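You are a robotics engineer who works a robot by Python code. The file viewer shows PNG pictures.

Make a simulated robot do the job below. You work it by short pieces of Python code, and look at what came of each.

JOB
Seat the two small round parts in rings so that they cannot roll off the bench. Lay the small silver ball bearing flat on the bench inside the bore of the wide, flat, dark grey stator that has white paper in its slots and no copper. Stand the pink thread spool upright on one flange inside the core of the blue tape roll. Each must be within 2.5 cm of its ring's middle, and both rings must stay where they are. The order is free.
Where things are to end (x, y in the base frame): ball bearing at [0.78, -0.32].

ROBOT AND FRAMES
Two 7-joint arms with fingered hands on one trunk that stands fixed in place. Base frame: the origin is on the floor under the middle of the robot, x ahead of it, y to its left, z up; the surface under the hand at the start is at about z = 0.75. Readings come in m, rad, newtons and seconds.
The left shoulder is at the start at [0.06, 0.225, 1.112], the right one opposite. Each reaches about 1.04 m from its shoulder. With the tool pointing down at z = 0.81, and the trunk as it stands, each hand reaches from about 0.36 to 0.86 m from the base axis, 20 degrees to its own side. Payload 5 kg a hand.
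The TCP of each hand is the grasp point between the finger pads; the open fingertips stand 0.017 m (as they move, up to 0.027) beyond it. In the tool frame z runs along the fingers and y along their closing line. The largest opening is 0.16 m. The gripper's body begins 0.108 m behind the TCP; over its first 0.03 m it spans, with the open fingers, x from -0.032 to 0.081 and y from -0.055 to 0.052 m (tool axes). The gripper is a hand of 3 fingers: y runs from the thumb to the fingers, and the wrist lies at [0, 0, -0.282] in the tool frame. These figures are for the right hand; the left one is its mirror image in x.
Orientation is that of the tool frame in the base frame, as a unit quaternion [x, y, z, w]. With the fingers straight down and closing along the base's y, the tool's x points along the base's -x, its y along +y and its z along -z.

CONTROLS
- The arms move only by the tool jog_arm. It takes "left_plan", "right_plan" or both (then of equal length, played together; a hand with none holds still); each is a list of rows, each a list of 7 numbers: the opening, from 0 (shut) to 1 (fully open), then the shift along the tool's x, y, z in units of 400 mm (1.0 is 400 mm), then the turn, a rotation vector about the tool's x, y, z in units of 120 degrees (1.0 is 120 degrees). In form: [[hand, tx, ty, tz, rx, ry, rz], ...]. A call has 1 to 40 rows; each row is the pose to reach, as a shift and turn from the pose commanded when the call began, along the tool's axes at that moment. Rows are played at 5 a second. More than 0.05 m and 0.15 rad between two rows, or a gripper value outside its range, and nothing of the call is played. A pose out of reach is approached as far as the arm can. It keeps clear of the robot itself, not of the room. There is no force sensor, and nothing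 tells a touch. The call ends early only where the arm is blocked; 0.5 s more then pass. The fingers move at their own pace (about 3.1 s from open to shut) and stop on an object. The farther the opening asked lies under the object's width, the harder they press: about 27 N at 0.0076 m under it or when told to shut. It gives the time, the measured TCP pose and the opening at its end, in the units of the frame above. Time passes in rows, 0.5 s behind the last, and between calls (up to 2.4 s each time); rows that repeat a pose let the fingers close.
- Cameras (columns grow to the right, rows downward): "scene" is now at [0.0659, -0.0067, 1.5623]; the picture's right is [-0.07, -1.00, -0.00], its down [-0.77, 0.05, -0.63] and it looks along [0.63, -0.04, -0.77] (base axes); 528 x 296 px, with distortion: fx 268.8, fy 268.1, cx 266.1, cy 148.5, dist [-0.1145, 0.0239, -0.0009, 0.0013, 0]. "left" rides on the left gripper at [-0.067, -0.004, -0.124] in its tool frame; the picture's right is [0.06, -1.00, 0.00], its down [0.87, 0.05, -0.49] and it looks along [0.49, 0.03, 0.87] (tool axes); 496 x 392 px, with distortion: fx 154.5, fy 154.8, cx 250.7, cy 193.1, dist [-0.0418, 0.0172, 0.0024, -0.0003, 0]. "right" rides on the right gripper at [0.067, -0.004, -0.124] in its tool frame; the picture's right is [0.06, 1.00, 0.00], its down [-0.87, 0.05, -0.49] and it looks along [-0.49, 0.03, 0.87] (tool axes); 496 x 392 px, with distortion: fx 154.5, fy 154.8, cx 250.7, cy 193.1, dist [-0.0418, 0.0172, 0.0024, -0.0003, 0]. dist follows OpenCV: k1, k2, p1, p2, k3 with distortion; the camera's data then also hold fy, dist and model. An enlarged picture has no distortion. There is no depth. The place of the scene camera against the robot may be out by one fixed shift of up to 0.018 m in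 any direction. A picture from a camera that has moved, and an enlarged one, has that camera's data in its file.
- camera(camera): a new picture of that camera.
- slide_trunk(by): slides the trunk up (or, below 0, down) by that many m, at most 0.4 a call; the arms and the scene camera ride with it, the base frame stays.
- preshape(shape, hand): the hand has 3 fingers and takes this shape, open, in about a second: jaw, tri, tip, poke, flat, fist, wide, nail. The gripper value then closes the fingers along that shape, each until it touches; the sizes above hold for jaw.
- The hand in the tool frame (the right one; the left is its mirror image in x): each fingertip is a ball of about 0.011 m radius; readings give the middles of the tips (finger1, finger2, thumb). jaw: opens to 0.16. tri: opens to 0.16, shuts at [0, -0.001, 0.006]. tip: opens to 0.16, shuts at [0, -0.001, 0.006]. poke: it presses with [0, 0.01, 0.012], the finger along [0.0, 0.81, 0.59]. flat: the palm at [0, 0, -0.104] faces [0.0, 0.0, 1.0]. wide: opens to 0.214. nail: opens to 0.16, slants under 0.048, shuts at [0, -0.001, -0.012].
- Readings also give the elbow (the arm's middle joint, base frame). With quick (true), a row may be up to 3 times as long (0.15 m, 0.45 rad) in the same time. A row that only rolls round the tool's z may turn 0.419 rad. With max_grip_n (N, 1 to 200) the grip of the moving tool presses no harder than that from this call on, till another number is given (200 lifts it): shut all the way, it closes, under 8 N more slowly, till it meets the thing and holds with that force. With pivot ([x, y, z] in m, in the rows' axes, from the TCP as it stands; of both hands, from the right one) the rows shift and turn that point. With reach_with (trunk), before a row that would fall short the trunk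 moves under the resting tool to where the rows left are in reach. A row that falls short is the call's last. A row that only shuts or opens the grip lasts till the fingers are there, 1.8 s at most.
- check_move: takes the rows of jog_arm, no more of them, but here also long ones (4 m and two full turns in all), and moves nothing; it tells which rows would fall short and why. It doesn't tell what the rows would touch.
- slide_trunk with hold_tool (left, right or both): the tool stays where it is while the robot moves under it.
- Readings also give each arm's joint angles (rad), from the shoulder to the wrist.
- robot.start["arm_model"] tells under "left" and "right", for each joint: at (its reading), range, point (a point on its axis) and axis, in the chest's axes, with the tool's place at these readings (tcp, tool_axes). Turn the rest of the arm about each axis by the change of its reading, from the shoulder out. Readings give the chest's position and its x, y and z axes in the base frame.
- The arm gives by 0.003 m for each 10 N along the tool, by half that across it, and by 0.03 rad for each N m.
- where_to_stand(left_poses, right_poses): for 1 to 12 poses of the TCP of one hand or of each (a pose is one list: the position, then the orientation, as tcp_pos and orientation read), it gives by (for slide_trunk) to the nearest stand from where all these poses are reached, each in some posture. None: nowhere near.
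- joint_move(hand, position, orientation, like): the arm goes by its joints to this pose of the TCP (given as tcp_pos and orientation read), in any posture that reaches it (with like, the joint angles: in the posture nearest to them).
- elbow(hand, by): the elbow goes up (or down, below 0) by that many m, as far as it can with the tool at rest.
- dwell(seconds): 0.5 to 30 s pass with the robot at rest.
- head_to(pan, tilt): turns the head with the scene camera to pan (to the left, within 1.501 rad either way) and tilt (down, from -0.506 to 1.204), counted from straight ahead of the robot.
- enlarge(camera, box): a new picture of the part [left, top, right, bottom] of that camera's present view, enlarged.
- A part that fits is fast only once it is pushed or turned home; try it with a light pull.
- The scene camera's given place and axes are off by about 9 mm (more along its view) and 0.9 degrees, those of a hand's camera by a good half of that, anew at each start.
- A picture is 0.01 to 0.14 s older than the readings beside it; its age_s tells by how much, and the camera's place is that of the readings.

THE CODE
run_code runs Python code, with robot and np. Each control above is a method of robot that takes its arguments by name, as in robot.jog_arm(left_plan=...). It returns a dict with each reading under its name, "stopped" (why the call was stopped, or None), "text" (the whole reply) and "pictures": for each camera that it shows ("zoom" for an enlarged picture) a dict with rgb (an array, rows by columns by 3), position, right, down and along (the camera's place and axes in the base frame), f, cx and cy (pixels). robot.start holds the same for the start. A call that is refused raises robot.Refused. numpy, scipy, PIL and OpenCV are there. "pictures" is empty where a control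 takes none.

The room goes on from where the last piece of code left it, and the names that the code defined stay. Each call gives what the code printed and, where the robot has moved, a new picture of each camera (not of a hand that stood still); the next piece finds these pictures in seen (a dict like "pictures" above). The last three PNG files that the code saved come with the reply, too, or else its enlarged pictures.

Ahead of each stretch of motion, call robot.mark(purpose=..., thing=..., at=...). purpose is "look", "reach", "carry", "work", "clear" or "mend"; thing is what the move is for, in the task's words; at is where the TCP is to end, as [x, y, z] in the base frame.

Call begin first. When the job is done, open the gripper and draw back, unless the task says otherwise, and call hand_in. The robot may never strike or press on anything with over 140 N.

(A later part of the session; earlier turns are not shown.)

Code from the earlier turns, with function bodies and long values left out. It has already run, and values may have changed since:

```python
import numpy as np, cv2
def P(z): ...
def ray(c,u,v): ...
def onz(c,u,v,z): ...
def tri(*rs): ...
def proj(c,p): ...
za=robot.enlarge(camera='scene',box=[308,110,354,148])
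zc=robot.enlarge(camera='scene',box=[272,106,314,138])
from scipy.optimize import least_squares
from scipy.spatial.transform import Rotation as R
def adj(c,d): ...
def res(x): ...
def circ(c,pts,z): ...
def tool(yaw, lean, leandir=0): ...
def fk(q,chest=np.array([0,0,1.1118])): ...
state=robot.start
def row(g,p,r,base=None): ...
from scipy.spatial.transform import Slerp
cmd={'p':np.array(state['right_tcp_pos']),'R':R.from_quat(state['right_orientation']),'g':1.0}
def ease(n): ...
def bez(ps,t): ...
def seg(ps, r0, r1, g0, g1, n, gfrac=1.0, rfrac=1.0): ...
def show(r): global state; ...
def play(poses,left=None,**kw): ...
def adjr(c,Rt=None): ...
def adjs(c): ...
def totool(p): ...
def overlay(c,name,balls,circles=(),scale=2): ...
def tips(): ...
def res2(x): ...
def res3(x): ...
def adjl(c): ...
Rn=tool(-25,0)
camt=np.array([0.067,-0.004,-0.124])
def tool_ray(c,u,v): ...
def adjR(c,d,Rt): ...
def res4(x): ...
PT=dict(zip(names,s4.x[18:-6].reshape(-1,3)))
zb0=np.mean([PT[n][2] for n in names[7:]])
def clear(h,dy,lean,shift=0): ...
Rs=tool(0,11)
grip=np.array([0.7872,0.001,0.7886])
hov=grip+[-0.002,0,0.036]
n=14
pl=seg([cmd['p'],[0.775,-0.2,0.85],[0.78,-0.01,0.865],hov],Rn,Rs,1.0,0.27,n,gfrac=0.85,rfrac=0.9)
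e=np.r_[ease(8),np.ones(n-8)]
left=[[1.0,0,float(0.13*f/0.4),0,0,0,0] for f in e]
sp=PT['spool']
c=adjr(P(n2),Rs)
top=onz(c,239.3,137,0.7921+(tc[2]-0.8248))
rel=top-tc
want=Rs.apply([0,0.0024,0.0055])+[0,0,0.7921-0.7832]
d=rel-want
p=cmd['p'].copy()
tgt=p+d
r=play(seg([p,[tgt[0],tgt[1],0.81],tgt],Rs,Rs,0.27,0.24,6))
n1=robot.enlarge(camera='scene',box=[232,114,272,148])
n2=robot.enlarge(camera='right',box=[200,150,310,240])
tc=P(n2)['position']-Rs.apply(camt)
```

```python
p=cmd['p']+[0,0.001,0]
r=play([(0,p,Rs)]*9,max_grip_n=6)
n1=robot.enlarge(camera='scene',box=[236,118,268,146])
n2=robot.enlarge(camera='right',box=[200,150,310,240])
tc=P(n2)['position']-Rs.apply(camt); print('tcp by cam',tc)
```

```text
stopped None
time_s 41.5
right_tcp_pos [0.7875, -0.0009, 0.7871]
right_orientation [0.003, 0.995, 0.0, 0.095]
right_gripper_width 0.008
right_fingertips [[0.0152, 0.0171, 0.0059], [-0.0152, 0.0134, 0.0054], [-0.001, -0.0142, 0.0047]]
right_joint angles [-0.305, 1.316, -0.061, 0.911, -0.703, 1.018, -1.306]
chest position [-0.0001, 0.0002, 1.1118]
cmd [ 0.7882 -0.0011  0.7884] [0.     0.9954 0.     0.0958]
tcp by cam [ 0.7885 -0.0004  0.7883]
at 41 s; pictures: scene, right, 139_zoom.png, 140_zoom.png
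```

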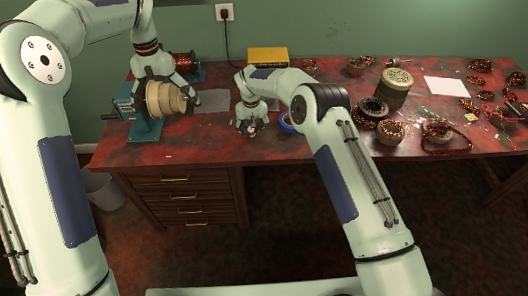

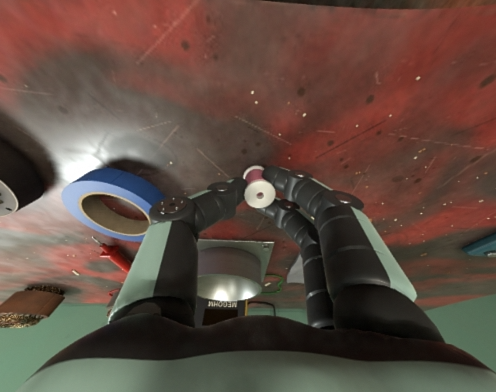

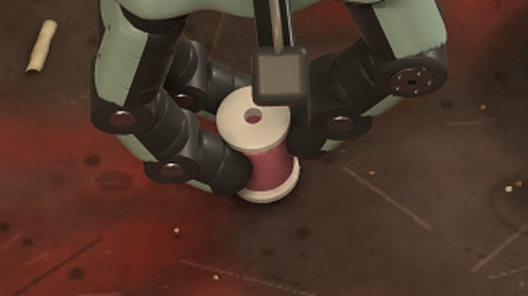

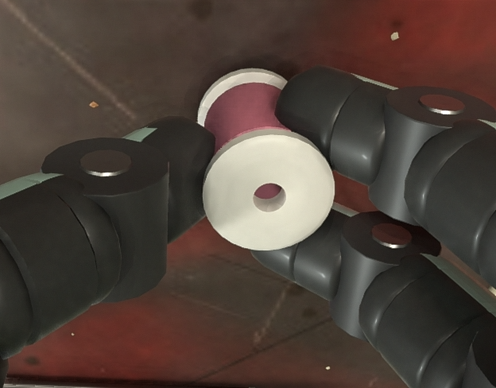

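```python
n1a,n2a=n1,n2; tc_grip=tc.copy(); pgrip=cmd['p'].copy()
p=cmd['p'].copy(); tgt=np.array([0.8497,-0.1725,0.824])
Rp=R.from_euler('x',5,degrees=True)*Rs
pl=seg([p,p+[0,0,0.06],[0.805,-0.05,0.845],[0.8497,-0.1725,0.85],tgt],Rs,Rp,0,0,13)
print(robot.check_move(right_plan=[row(*q) for q in pl])['text'])
print(robot.check_move(right_plan=[row(0,tgt+[0,0,-0.038],Rp)])['text'])
robot.mark(purpose='carry',thing='pink thread spool',at=[0.85,-0.172,0.788])
r=play(pl)
n1=robot.enlarge(camera='scene',box=[268,92,318,140])
n2=robot.enlarge(camera='right',box=[190,130,320,240])
n3=robot.enlarge(camera='left',box=[380,0,480,80])
tc=P(n2)['position']-Rp.apply(camt); print('tcp by cam',tc)
```

```text
every row is in reach
right fingertips at the last pose, as now bent (base frame): [[0.836, -0.154, 0.816], [0.865, -0.159, 0.822], [0.85, -0.186, 0.818]]
every row is in reach
right fingertips at the last pose, as now bent (base frame): [[0.836, -0.154, 0.778], [0.865, -0.159, 0.784], [0.85, -0.186, 0.78]]
stopped None
time_s 44.5
right_tcp_pos [0.8495, -0.1727, 0.8234]
right_orientation [0.004, 0.995, 0.042, 0.096]
right_gripper_width 0.008
right_fingertips [[0.0152, 0.0171, 0.0059], [-0.0152, 0.0134, 0.0054], [-0.001, -0.0142, 0.0047]]
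right_joint angles [-0.024, 1.274, 0.017, 0.696, -0.661, 1.183, -1.731]
chest position [-0.0001, 0.0001, 1.1118]
cmd [ 0.8497 -0.1725  0.824 ] [0.0042 0.9944 0.0434 0.0958]
tcp by cam [ 0.8496 -0.1727  0.8252]
at 45 s; pictures: scene, right, 145_zoom.png, 146_zoom.png, 147_zoom.png
```

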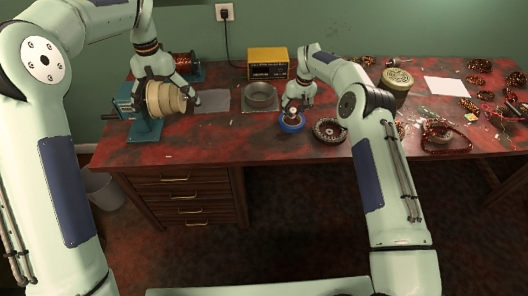

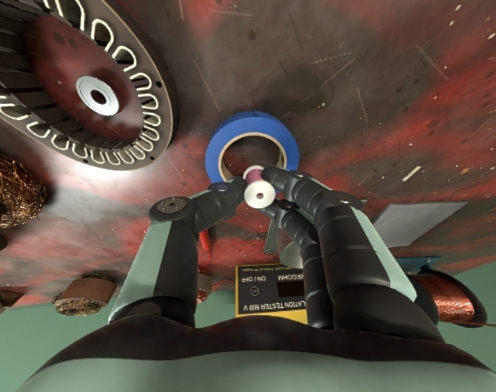

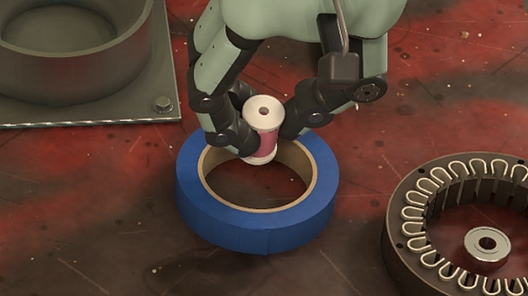

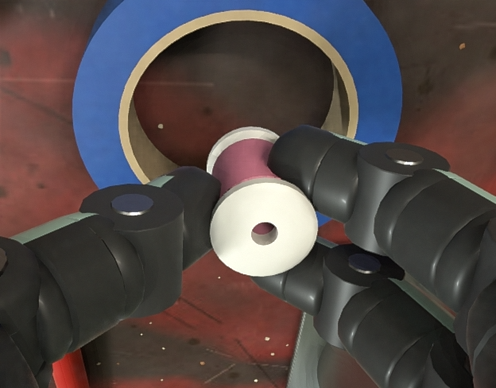

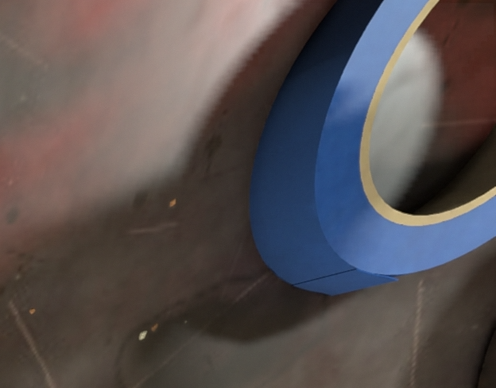

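```python
q1=robot.enlarge(camera='right',box=[235,158,285,214])
q2=robot.enlarge(camera='scene',box=[282,102,304,124])
```

```text
at 45 s; pictures: 149_zoom.png, 150_zoom.png
```

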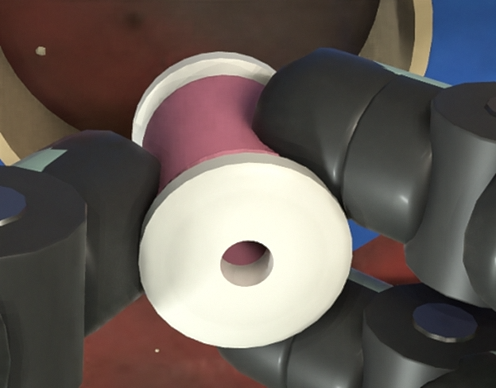

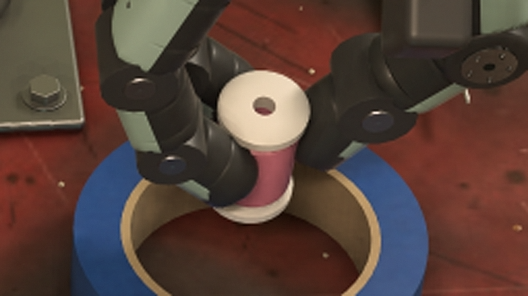

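```python
def fitspool(c,toppts,botpts,x0):
    def f(x):
        a=np.array([x[3],x[4],1.0]); a/=np.linalg.norm(a); r=[]
        for pts,cen in ((toppts,x[:3]),(botpts,x[:3]-0.043*a)):
            for u,v in pts:
                o,d=ray(c,u,v); q=o+d*((cen-o)@a)/(d@a); r.append(np.linalg.norm(q-cen)-0.014)
        return np.array(r)*1000
    s_=least_squares(f,x0,x_scale=[.001,.001,.001,.02,.02]); a=np.array([s_.x[3],s_.x[4],1]);a/=np.linalg.norm(a)
    return s_.x[:3],s_.x[:3]-0.043*a,np.degrees(np.arctan(s_.x[3:])),np.abs(s_.fun).max()
c=adjr(P(q1),Rp); tcq=P(q1)['position']-Rp.apply(camt)
top,bot,tilt,e=fitspool(c,[(139,256),(246,162),(351,252),(245,348),(170,190),(322,190),(172,322),(322,318)],[(132,130),(145,91),(175,63),(215,52),(255,59),(274,70)],[0.85,-0.168,0.83,0,0])
print('hand cam',top,bot,tilt,e,'tcp',tcq)
print('rel',top-tcq,bot-tcq)
print('scene',fitspool(adjs(P(q2)),[(218,106),(264,70),(310,108),(264,145),(232,81),(297,82),(297,134),(232,133)],[(215,208),(230,219),(252,224),(275,218),(290,201)],[0.85,-0.168,0.83,0,0]))
print('tape',circ(adjr(P(n2),Rp),[(129,110),(142,70),(180,35),(240,20),(300,35),(338,70),(349,110),(138,160)],0.774),tc)
print('tape scene',circ(adjs(P(n1)),[(203,172),(222,198),(260,209),(297,199),(313,176),(302,152)],0.774))
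# at the grip, for comparison
cg=adjr(P(n2a),Rs)
t2,b2,tl,e=fitspool(cg,[(203,193),(268,135),(334,191),(268,250),(222,152),(315,152),(222,234),(315,232)],[(198,116),(206,93),(225,75),(248,68),(273,73),(286,81)],[0.79,0.005,0.79,0,0])
print('at grip',t2,b2,tl,e, Rs.inv().apply(t2-tc_grip),Rs.inv().apply(b2-tc_grip),'now',Rp.inv().apply(top-tcq),Rp.inv().apply(bot-tcq))
```

```text
hand cam [ 0.8467 -0.1682  0.8329] [ 0.8554 -0.1672  0.7908] [-11.6205  -1.4344] 0.48418805817605076 tcp [ 0.8496 -0.1727  0.8252]
rel [-0.0029  0.0045  0.0077] [ 0.0057  0.0055 -0.0344]
scene (array([ 0.8549, -0.169 ,  0.8235]), array([ 0.8636, -0.1689,  0.7814]), array([-11.6375,  -0.0952]), np.float64(0.4367203719908303))
tape (array([ 0.851 , -0.1695,  0.0381]), np.float64(0.0004955116454573652)) [ 0.8496 -0.1727  0.8252]
tape scene (array([ 0.8493, -0.1683,  0.0375]), np.float64(0.0008589605590919591))
at grip [0.7858 0.0053 0.7948] [0.7947 0.0027 0.7529] [-12.0467   3.4541] 0.38665430108379695 [ 0.0015  0.0057 -0.007 ] [0.0007 0.0031 0.0359] now [ 0.0015  0.0051 -0.0077] [0.001  0.0025 0.0352]
at 45 s; pictures: none, as the robot has not moved
```

```python
tape=np.array([0.8505,-0.1688,0.774])
def clr(tcp,Rt,w):
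    out=[]; yf=0.011+w/2; yt=0.012+w/2
    for a,b,rad in (([0.015,yf,0.006],[0.015,yf+0.0205,-0.009],0.011),([-0.015,yf,0.006],[-0.015,yf+0.0205,-0.009],0.011),([0,-yt,0.005],[0,-yt-0.014,-0.014],0.012)):
        q=Rt.apply(np.linspace(a,b,30))+tcp-tape; rr=np.hypot(q[:,0],q[:,1])
        out.append((np.hypot(np.maximum(0.038-rr,0),np.maximum(q[:,2],0))-rad).min())
    return np.array(out)
botT=np.array([0.001,0.0025,0.0352]); axT=np.array([0.0005,0.0026,-0.043]); axT/=np.linalg.norm(axT)
for lean in (9,8,7,6):
  for x in (0.845,):
    Rq=R.from_euler('x',4,degrees=True)*tool(0,lean); a=Rq.apply(axT); b=Rq.apply(botT)
    z=0.7495-b[2]+0.014*np.hypot(a[0],a[1]); t=np.array([x,-0.1715,z])
    print(lean,t,'axis',a,'base',t+b,clr(t,Rq,0.008),clr(t+[0.003,0.001,0.001],Rq,0.026),clr(t+[0.003,0.001,0.004],Rq,0.032))
    print('  ',robot.check_move(right_plan=[row(0,t,Rq),row(0,t+[0.003,0.001,0.001],Rq)])['text'].split('\n')[0])
```

```text
9 [ 0.845  -0.1715  0.7865] axis [-0.1676 -0.0084  0.9858] base [ 0.8495 -0.1666  0.7518] [0.0037 0.0117 0.0066] [0.0008 0.0056 0.0013] [0.0016 0.0065 0.001 ]
   every row is in reach
8 [ 0.845  -0.1715  0.7863] axis [-0.1504 -0.0086  0.9886] base [ 0.8489 -0.1666  0.7516] [0.0037 0.0114 0.0065] [0.0009 0.0053 0.0012] [0.0016 0.0061 0.0008]
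   every row is in reach
7 [ 0.845  -0.1715  0.7862] axis [-0.1332 -0.0088  0.9911] base [ 0.8483 -0.1666  0.7514] [0.0037 0.0111 0.0064] [0.0009 0.005  0.001 ] [0.0016 0.0058 0.0007]
   every row is in reach
6 [ 0.845  -0.1715  0.786 ] axis [-0.1159 -0.009   0.9932] base [ 0.8477 -0.1666  0.7511] [0.0037 0.0107 0.0063] [0.0009 0.0047 0.0009] [0.0016 0.0054 0.0005]
   every row is in reach
at 45 s; pictures: scene
```

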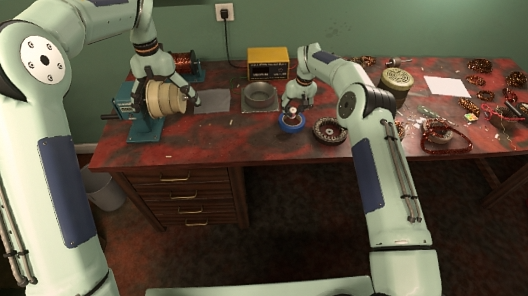

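```python
Rq=R.from_euler('x',4,degrees=True)*tool(0,7)
p=cmd['p'].copy(); tgt=np.array([0.845,-0.1715,0.7863])
r=play(seg([p,[0.845,-0.1715,0.805],tgt],Rp,Rq,0,0,8,rfrac=0.8))
q1=robot.enlarge(camera='right',box=[195,135,315,235])
q2=robot.enlarge(camera='scene',box=[274,104,310,136])
print(P(q1)['position']-Rq.apply(camt))
```

```text
stopped None
time_s 46.4
right_tcp_pos [0.8444, -0.1712, 0.7848]
right_orientation [0.003, 0.998, 0.035, 0.061]
right_gripper_width 0.008
right_fingertips [[0.0152, 0.0171, 0.0059], [-0.0152, 0.0134, 0.0054], [-0.001, -0.0142, 0.0047]]
right_joint angles [-0.023, 1.419, -0.003, 0.483, -0.684, 1.337, -1.824]
chest position [-0.0001, 0.0001, 1.1118]
cmd [ 0.845  -0.1715  0.7863] [0.0021 0.9975 0.0348 0.061 ]
[ 0.8448 -0.1711  0.7868]
at 46 s; pictures: scene, right, 157_zoom.png, 158_zoom.png
```

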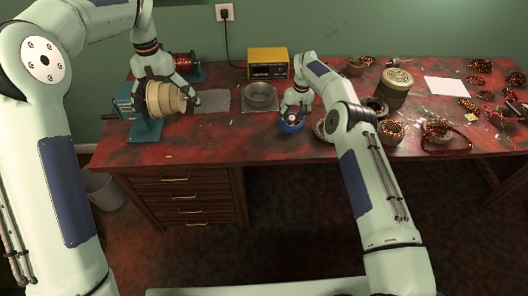

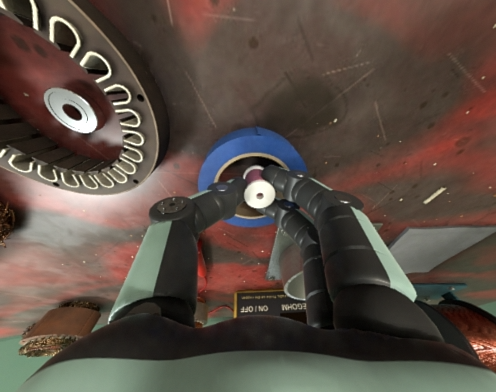

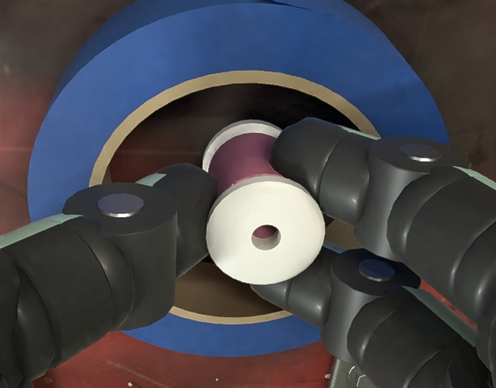

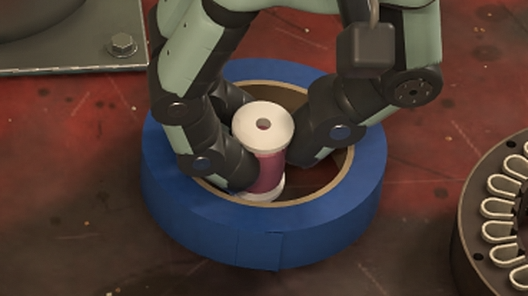

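```python
robot.mark(purpose='clear',thing='pink thread spool',at=[0.848,-0.1705,0.788])
p=cmd['p'].copy(); d=np.array([0.003,0.001,0.0012])
pl=[(w/0.16,p+d*f,Rq) for w,f in ((0.0125,0.15),(0.017,0.45),(0.0215,0.8),(0.027,1.0))]
r=play(pl)
q1=robot.enlarge(camera='right',box=[195,135,315,235])
q2=robot.enlarge(camera='scene',box=[274,104,310,136])
print(P(q1)['position']-Rq.apply(camt))
```

```text
stopped None
time_s 48.2
right_tcp_pos [0.8476, -0.1694, 0.786]
right_orientation [0.003, 0.998, 0.033, 0.062]
right_gripper_width 0.0273
right_fingertips [[0.0146, 0.0241, 0.0058], [-0.0152, 0.0236, 0.0058], [-0.0001, -0.025, 0.0049]]
right_joint angles [-0.024, 1.442, -0.007, 0.435, -0.689, 1.37, -1.845]
chest position [-0.0002, 0.0001, 1.1118]
cmd [ 0.848  -0.1705  0.7875] [0.0021 0.9975 0.0348 0.061 ]
[ 0.8466 -0.1705  0.7863]
at 48 s; pictures: scene, right, 161_zoom.png, 162_zoom.png
```

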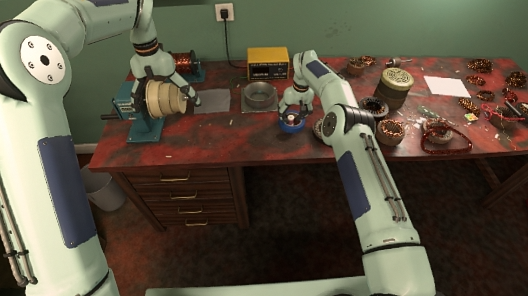

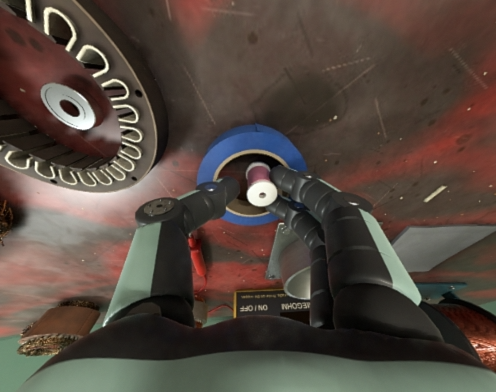

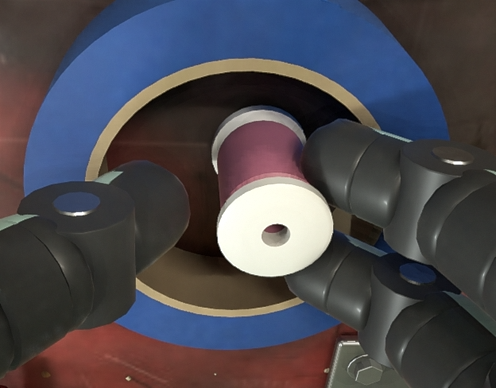

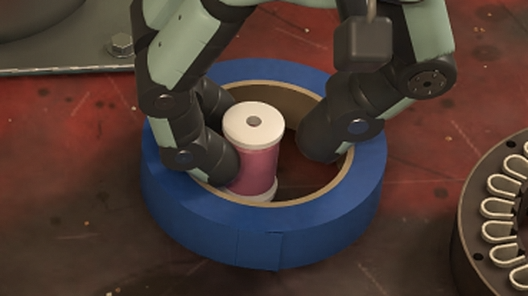

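```python
q1=robot.enlarge(camera='right',box=[235,155,291,215])
q2=robot.enlarge(camera='scene',box=[281,110,303,130])
```

```text
at 48 s; pictures: 164_zoom.png, 165_zoom.png
```

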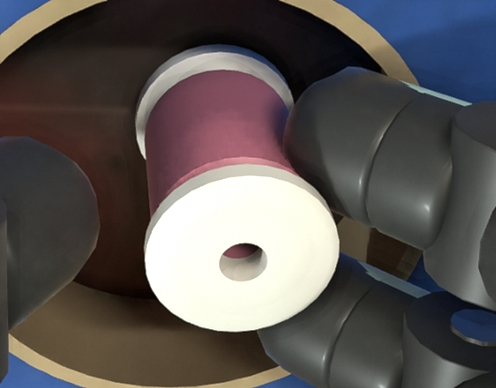

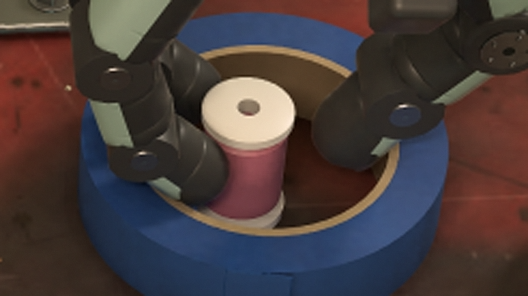

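```python
c=adjr(P(q1),Rq); tcq=P(q1)['position']-Rq.apply(camt)
top,bot,tilt,e=fitspool(c,[(145,255),(243,175),(339,248),(243,331),(175,197),(312,197),(172,308),(312,308)],[(135,120),(146,84),(176,56),(215,44),(256,53),(284,78)],[0.85,-0.165,0.79,0,0])
print('hand cam',top,bot,tilt,e,'tcp',tcq)
print('rel',top-tcq,bot-tcq)
print('scene top',onz(adjs(P(q2)),248,107,0.7921))
a=(top-bot)/0.043
for t in state['right_fingertips']:
    q=Rq.apply(t)+tcq-top; print(q,'along',q@a,'radial',np.linalg.norm(q-(q@a)*a))
print('tape',circ(adjs(P(q2)),[(131,140),(260,51),(392,155),(260,227),(340,213),(185,205)],0.774))
```

```text
hand cam [ 0.8458 -0.1627  0.792 ] [ 0.8468 -0.1623  0.749 ] [-1.3062 -0.5477] 0.6194717478048302 tcp [ 0.8466 -0.1705  0.7863]
rel [-0.0008  0.0077  0.0056] [ 0.0002  0.0082 -0.0374]
scene top [ 0.8459 -0.1613  0.7921]
[-0.013   0.0168 -0.0115] along -0.011323671134902371 radial 0.021340269369754108
[ 0.0166  0.0161 -0.0079] along -0.008403825398914074 radial 0.022893081305569055
[ 0.0015 -0.0323 -0.0122] along -0.011930491013704797 radial 0.03248361021921609
tape (array([ 0.851 , -0.1676,  0.0389]), np.float64(0.0013246662019797198))
at 48 s; pictures: none, as the robot has not moved
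```

```python
spc=np.array([0.846,-0.1625])
def clr_spool(tcp,Rt,w):
    out=[]; yf=0.0105+w/2; yt=0.0115+w/2
    for a,rad in (([0.015,yf,0.006],0.0105),([-0.015,yf,0.006],0.0105),([0,-yt,0.005],0.012)):
        q=Rt.apply(a)+tcp; rr=np.hypot(*(q[:2]-spc)); dz=max(0.789-q[2],q[2]-0.792,0)
        out.append(np.hypot(max(rr-0.014,0),dz)-rad)
    return np.array(out)
t0=np.array([0.847,-0.1703,0.7865])
way=[(0,0,0,0.027),(0,0.0005,0.0012,0.031),(0,0.0025,0.003,0.031),(0,0.004,0.006,0.035),(0,0.005,0.011,0.039),(0,0.005,0.019,0.046),(-0.001,0.005,0.03,0.055)]
for dx,dy,dz,w in way:
    t=t0+[dx,dy,dz]; print(dy,dz,w,clr(t,Rq,w),clr_spool(t,Rq,w))
```

```text
0 0 0.027 [-0.0004  0.0045  0.0003] [0.0007 0.0001 0.0086]
0.0005 0.0012 0.031 [-0.0008  0.0039 -0.0001] [0.0013 0.0013 0.0095]
0.0025 0.003 0.031 [-0.0002  0.0043  0.0025] [0.0017 0.0023 0.007 ]
0.004 0.006 0.035 [0.0019 0.006  0.0041] [0.0037 0.005  0.0067]
0.005 0.011 0.039 [0.0069 0.0106 0.0073] [0.0061 0.0079 0.0074]
0.005 0.019 0.046 [0.0151 0.0188 0.013 ] [0.0109 0.0136 0.0117]
0.005 0.03 0.055 [0.0264 0.0301 0.0229] [0.0206 0.0233 0.0201]
at 48 s; pictures: none, as the robot has not moved
```

```python
p=cmd['p'].copy()
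way=[(0,0.0015,0.0025,0.031),(0,0.0035,0.006,0.035),(0,0.005,0.011,0.040),(0,0.005,0.019,0.047),(-0.001,0.005,0.031,0.056),(-0.004,0.004,0.047,0.066)]
pl=[(w/0.16,p+[dx,dy,dz],Rq) for dx,dy,dz,w in way]
a=pl[-1][1]; end=np.array([0.71,-0.235,0.93]); n=10; sl=Slerp([0,1],R.concatenate([Rq,tool(0,5)]))
for i in range(1,n+1):
    u=i/n; t=np.sin(u*np.pi/2)*0.75+0.25*(0.5-0.5*np.cos(np.pi*u))
    pl.append((min(1,0.4125+0.065*i),bez([a,a+[-0.015,0,0.06],end],t),sl(t)))
print(robot.check_move(right_plan=[row(*q) for q in pl])['text'].split('\n')[0])
robot.mark(purpose='clear',thing='pink thread spool',at=[float(v) for v in end])
r=play(pl)
f1=robot.enlarge(camera='scene',box=[270,104,314,140])
f2=robot.enlarge(camera='right',box=[170,160,340,270])
f3=robot.enlarge(camera='scene',box=[100,45,480,175])
```

```text
every row is in reach
stopped None
time_s 51.9
right_tcp_pos [0.7084, -0.2341, 0.9289]
right_orientation [0.001, 0.999, 0.002, 0.043]
right_gripper_width 0.105
right_fingertips [[0.015, 0.0654, 0.0069], [-0.0149, 0.0656, 0.007], [0.0009, -0.067, 0.005]]
right_joint angles [-0.066, 0.777, -0.049, 1.382, -0.691, 1.101, -1.621]
chest position [-0.0001, 0.0001, 1.1118]
cmd [ 0.71  -0.235  0.93 ] [0.     0.999  0.     0.0436]
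at 52 s; pictures: scene, right, 168_zoom.png, 169_zoom.png, 170_zoom.png
```

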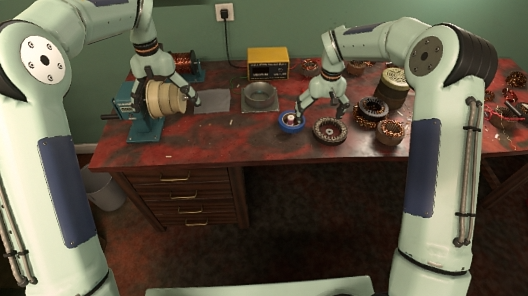

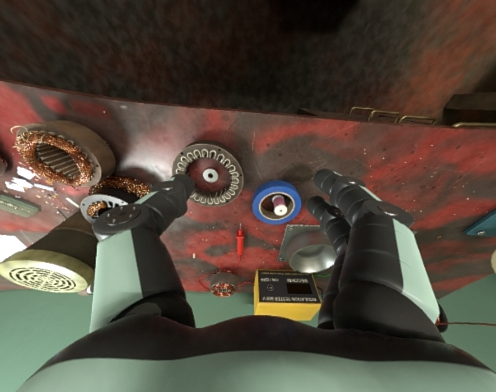

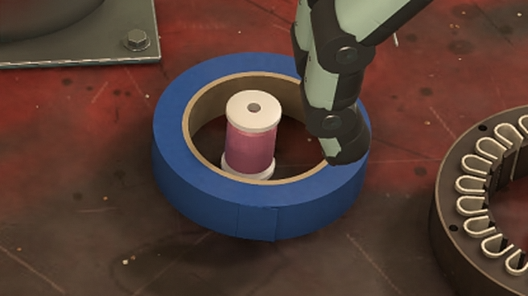

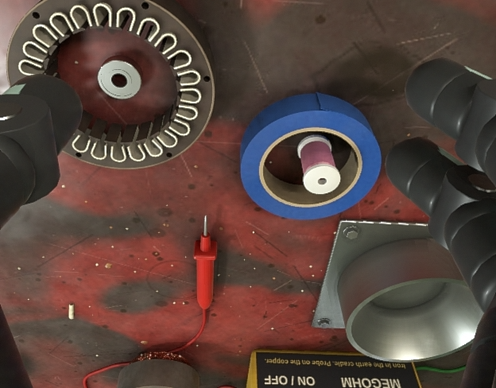

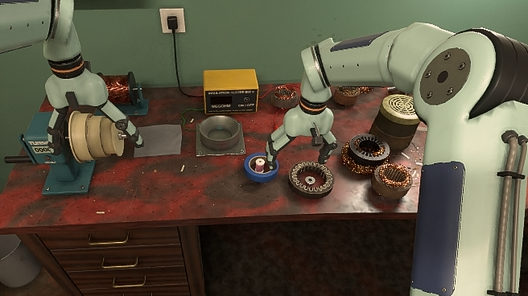

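```python
fa=robot.enlarge(camera='scene',box=[308,110,354,148])
fc=robot.enlarge(camera='scene',box=[272,106,314,138])
def shift(a,b,box):
    A=cv2.cvtColor(a,cv2.COLOR_RGB2GRAY);B=cv2.cvtColor(b,cv2.COLOR_RGB2GRAY);x0,y0,x1,y1=box
    m=cv2.matchTemplate(B[y0-12:y1+12,x0-12:x1+12],A[y0:y1,x0:x1],cv2.TM_CCOEFF_NORMED); _,v,_,l=cv2.minMaxLoc(m); return (l[0]-12,l[1]-12),round(v,2)
print('stator shift px (0.55 mm each)',shift(P(za)['rgb'],P(fa)['rgb'],(125,215,385,280)))
print('tape shift px (0.47 mm each)',shift(P(zc)['rgb'],P(fc)['rgb'],(125,150,300,262)))
c=adjr(P(f2),tool(0,5))
print('bearing',onz(c,118,80,0.7595),'spool',onz(c,322,181,0.7921),onz(adjs(P(f1)),253,107,0.7921))
print('tape',circ(c,[(263,170),(310,131),(358,168),(310,205)],0.774))
print('stator',circ(c,[(214,85),(120,168),(190,142),(195,30),(8,50)],0.777))
```

```text
stator shift px (0.55 mm each) ((0, 0), 1.0)
tape shift px (0.47 mm each) ((-1, 1), 0.84)
bearing [ 0.7856 -0.3192  0.7595] spool [ 0.8456 -0.1615  0.7921] [ 0.8464 -0.1609  0.7921]
tape (array([ 0.8501, -0.1673,  0.0383]), np.float64(0.00011099675144948112))
stator (array([ 0.7817, -0.3189,  0.0719]), np.float64(0.0014875098422152816))
at 53 s; pictures: 172_zoom.png, 173_zoom.png
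```

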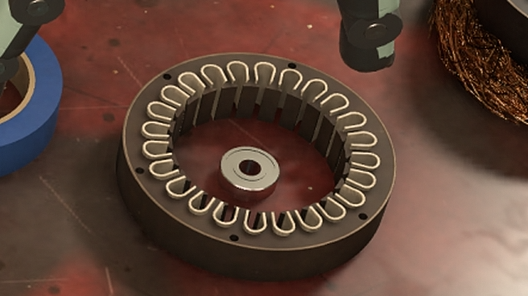

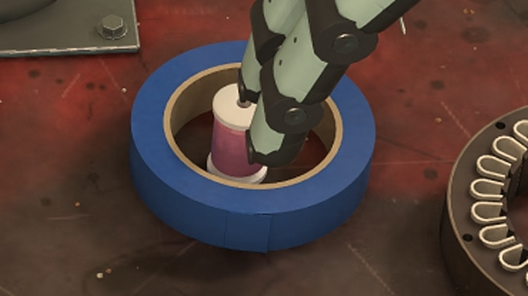

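Request:
hand_in()

```text
Handed in.
```

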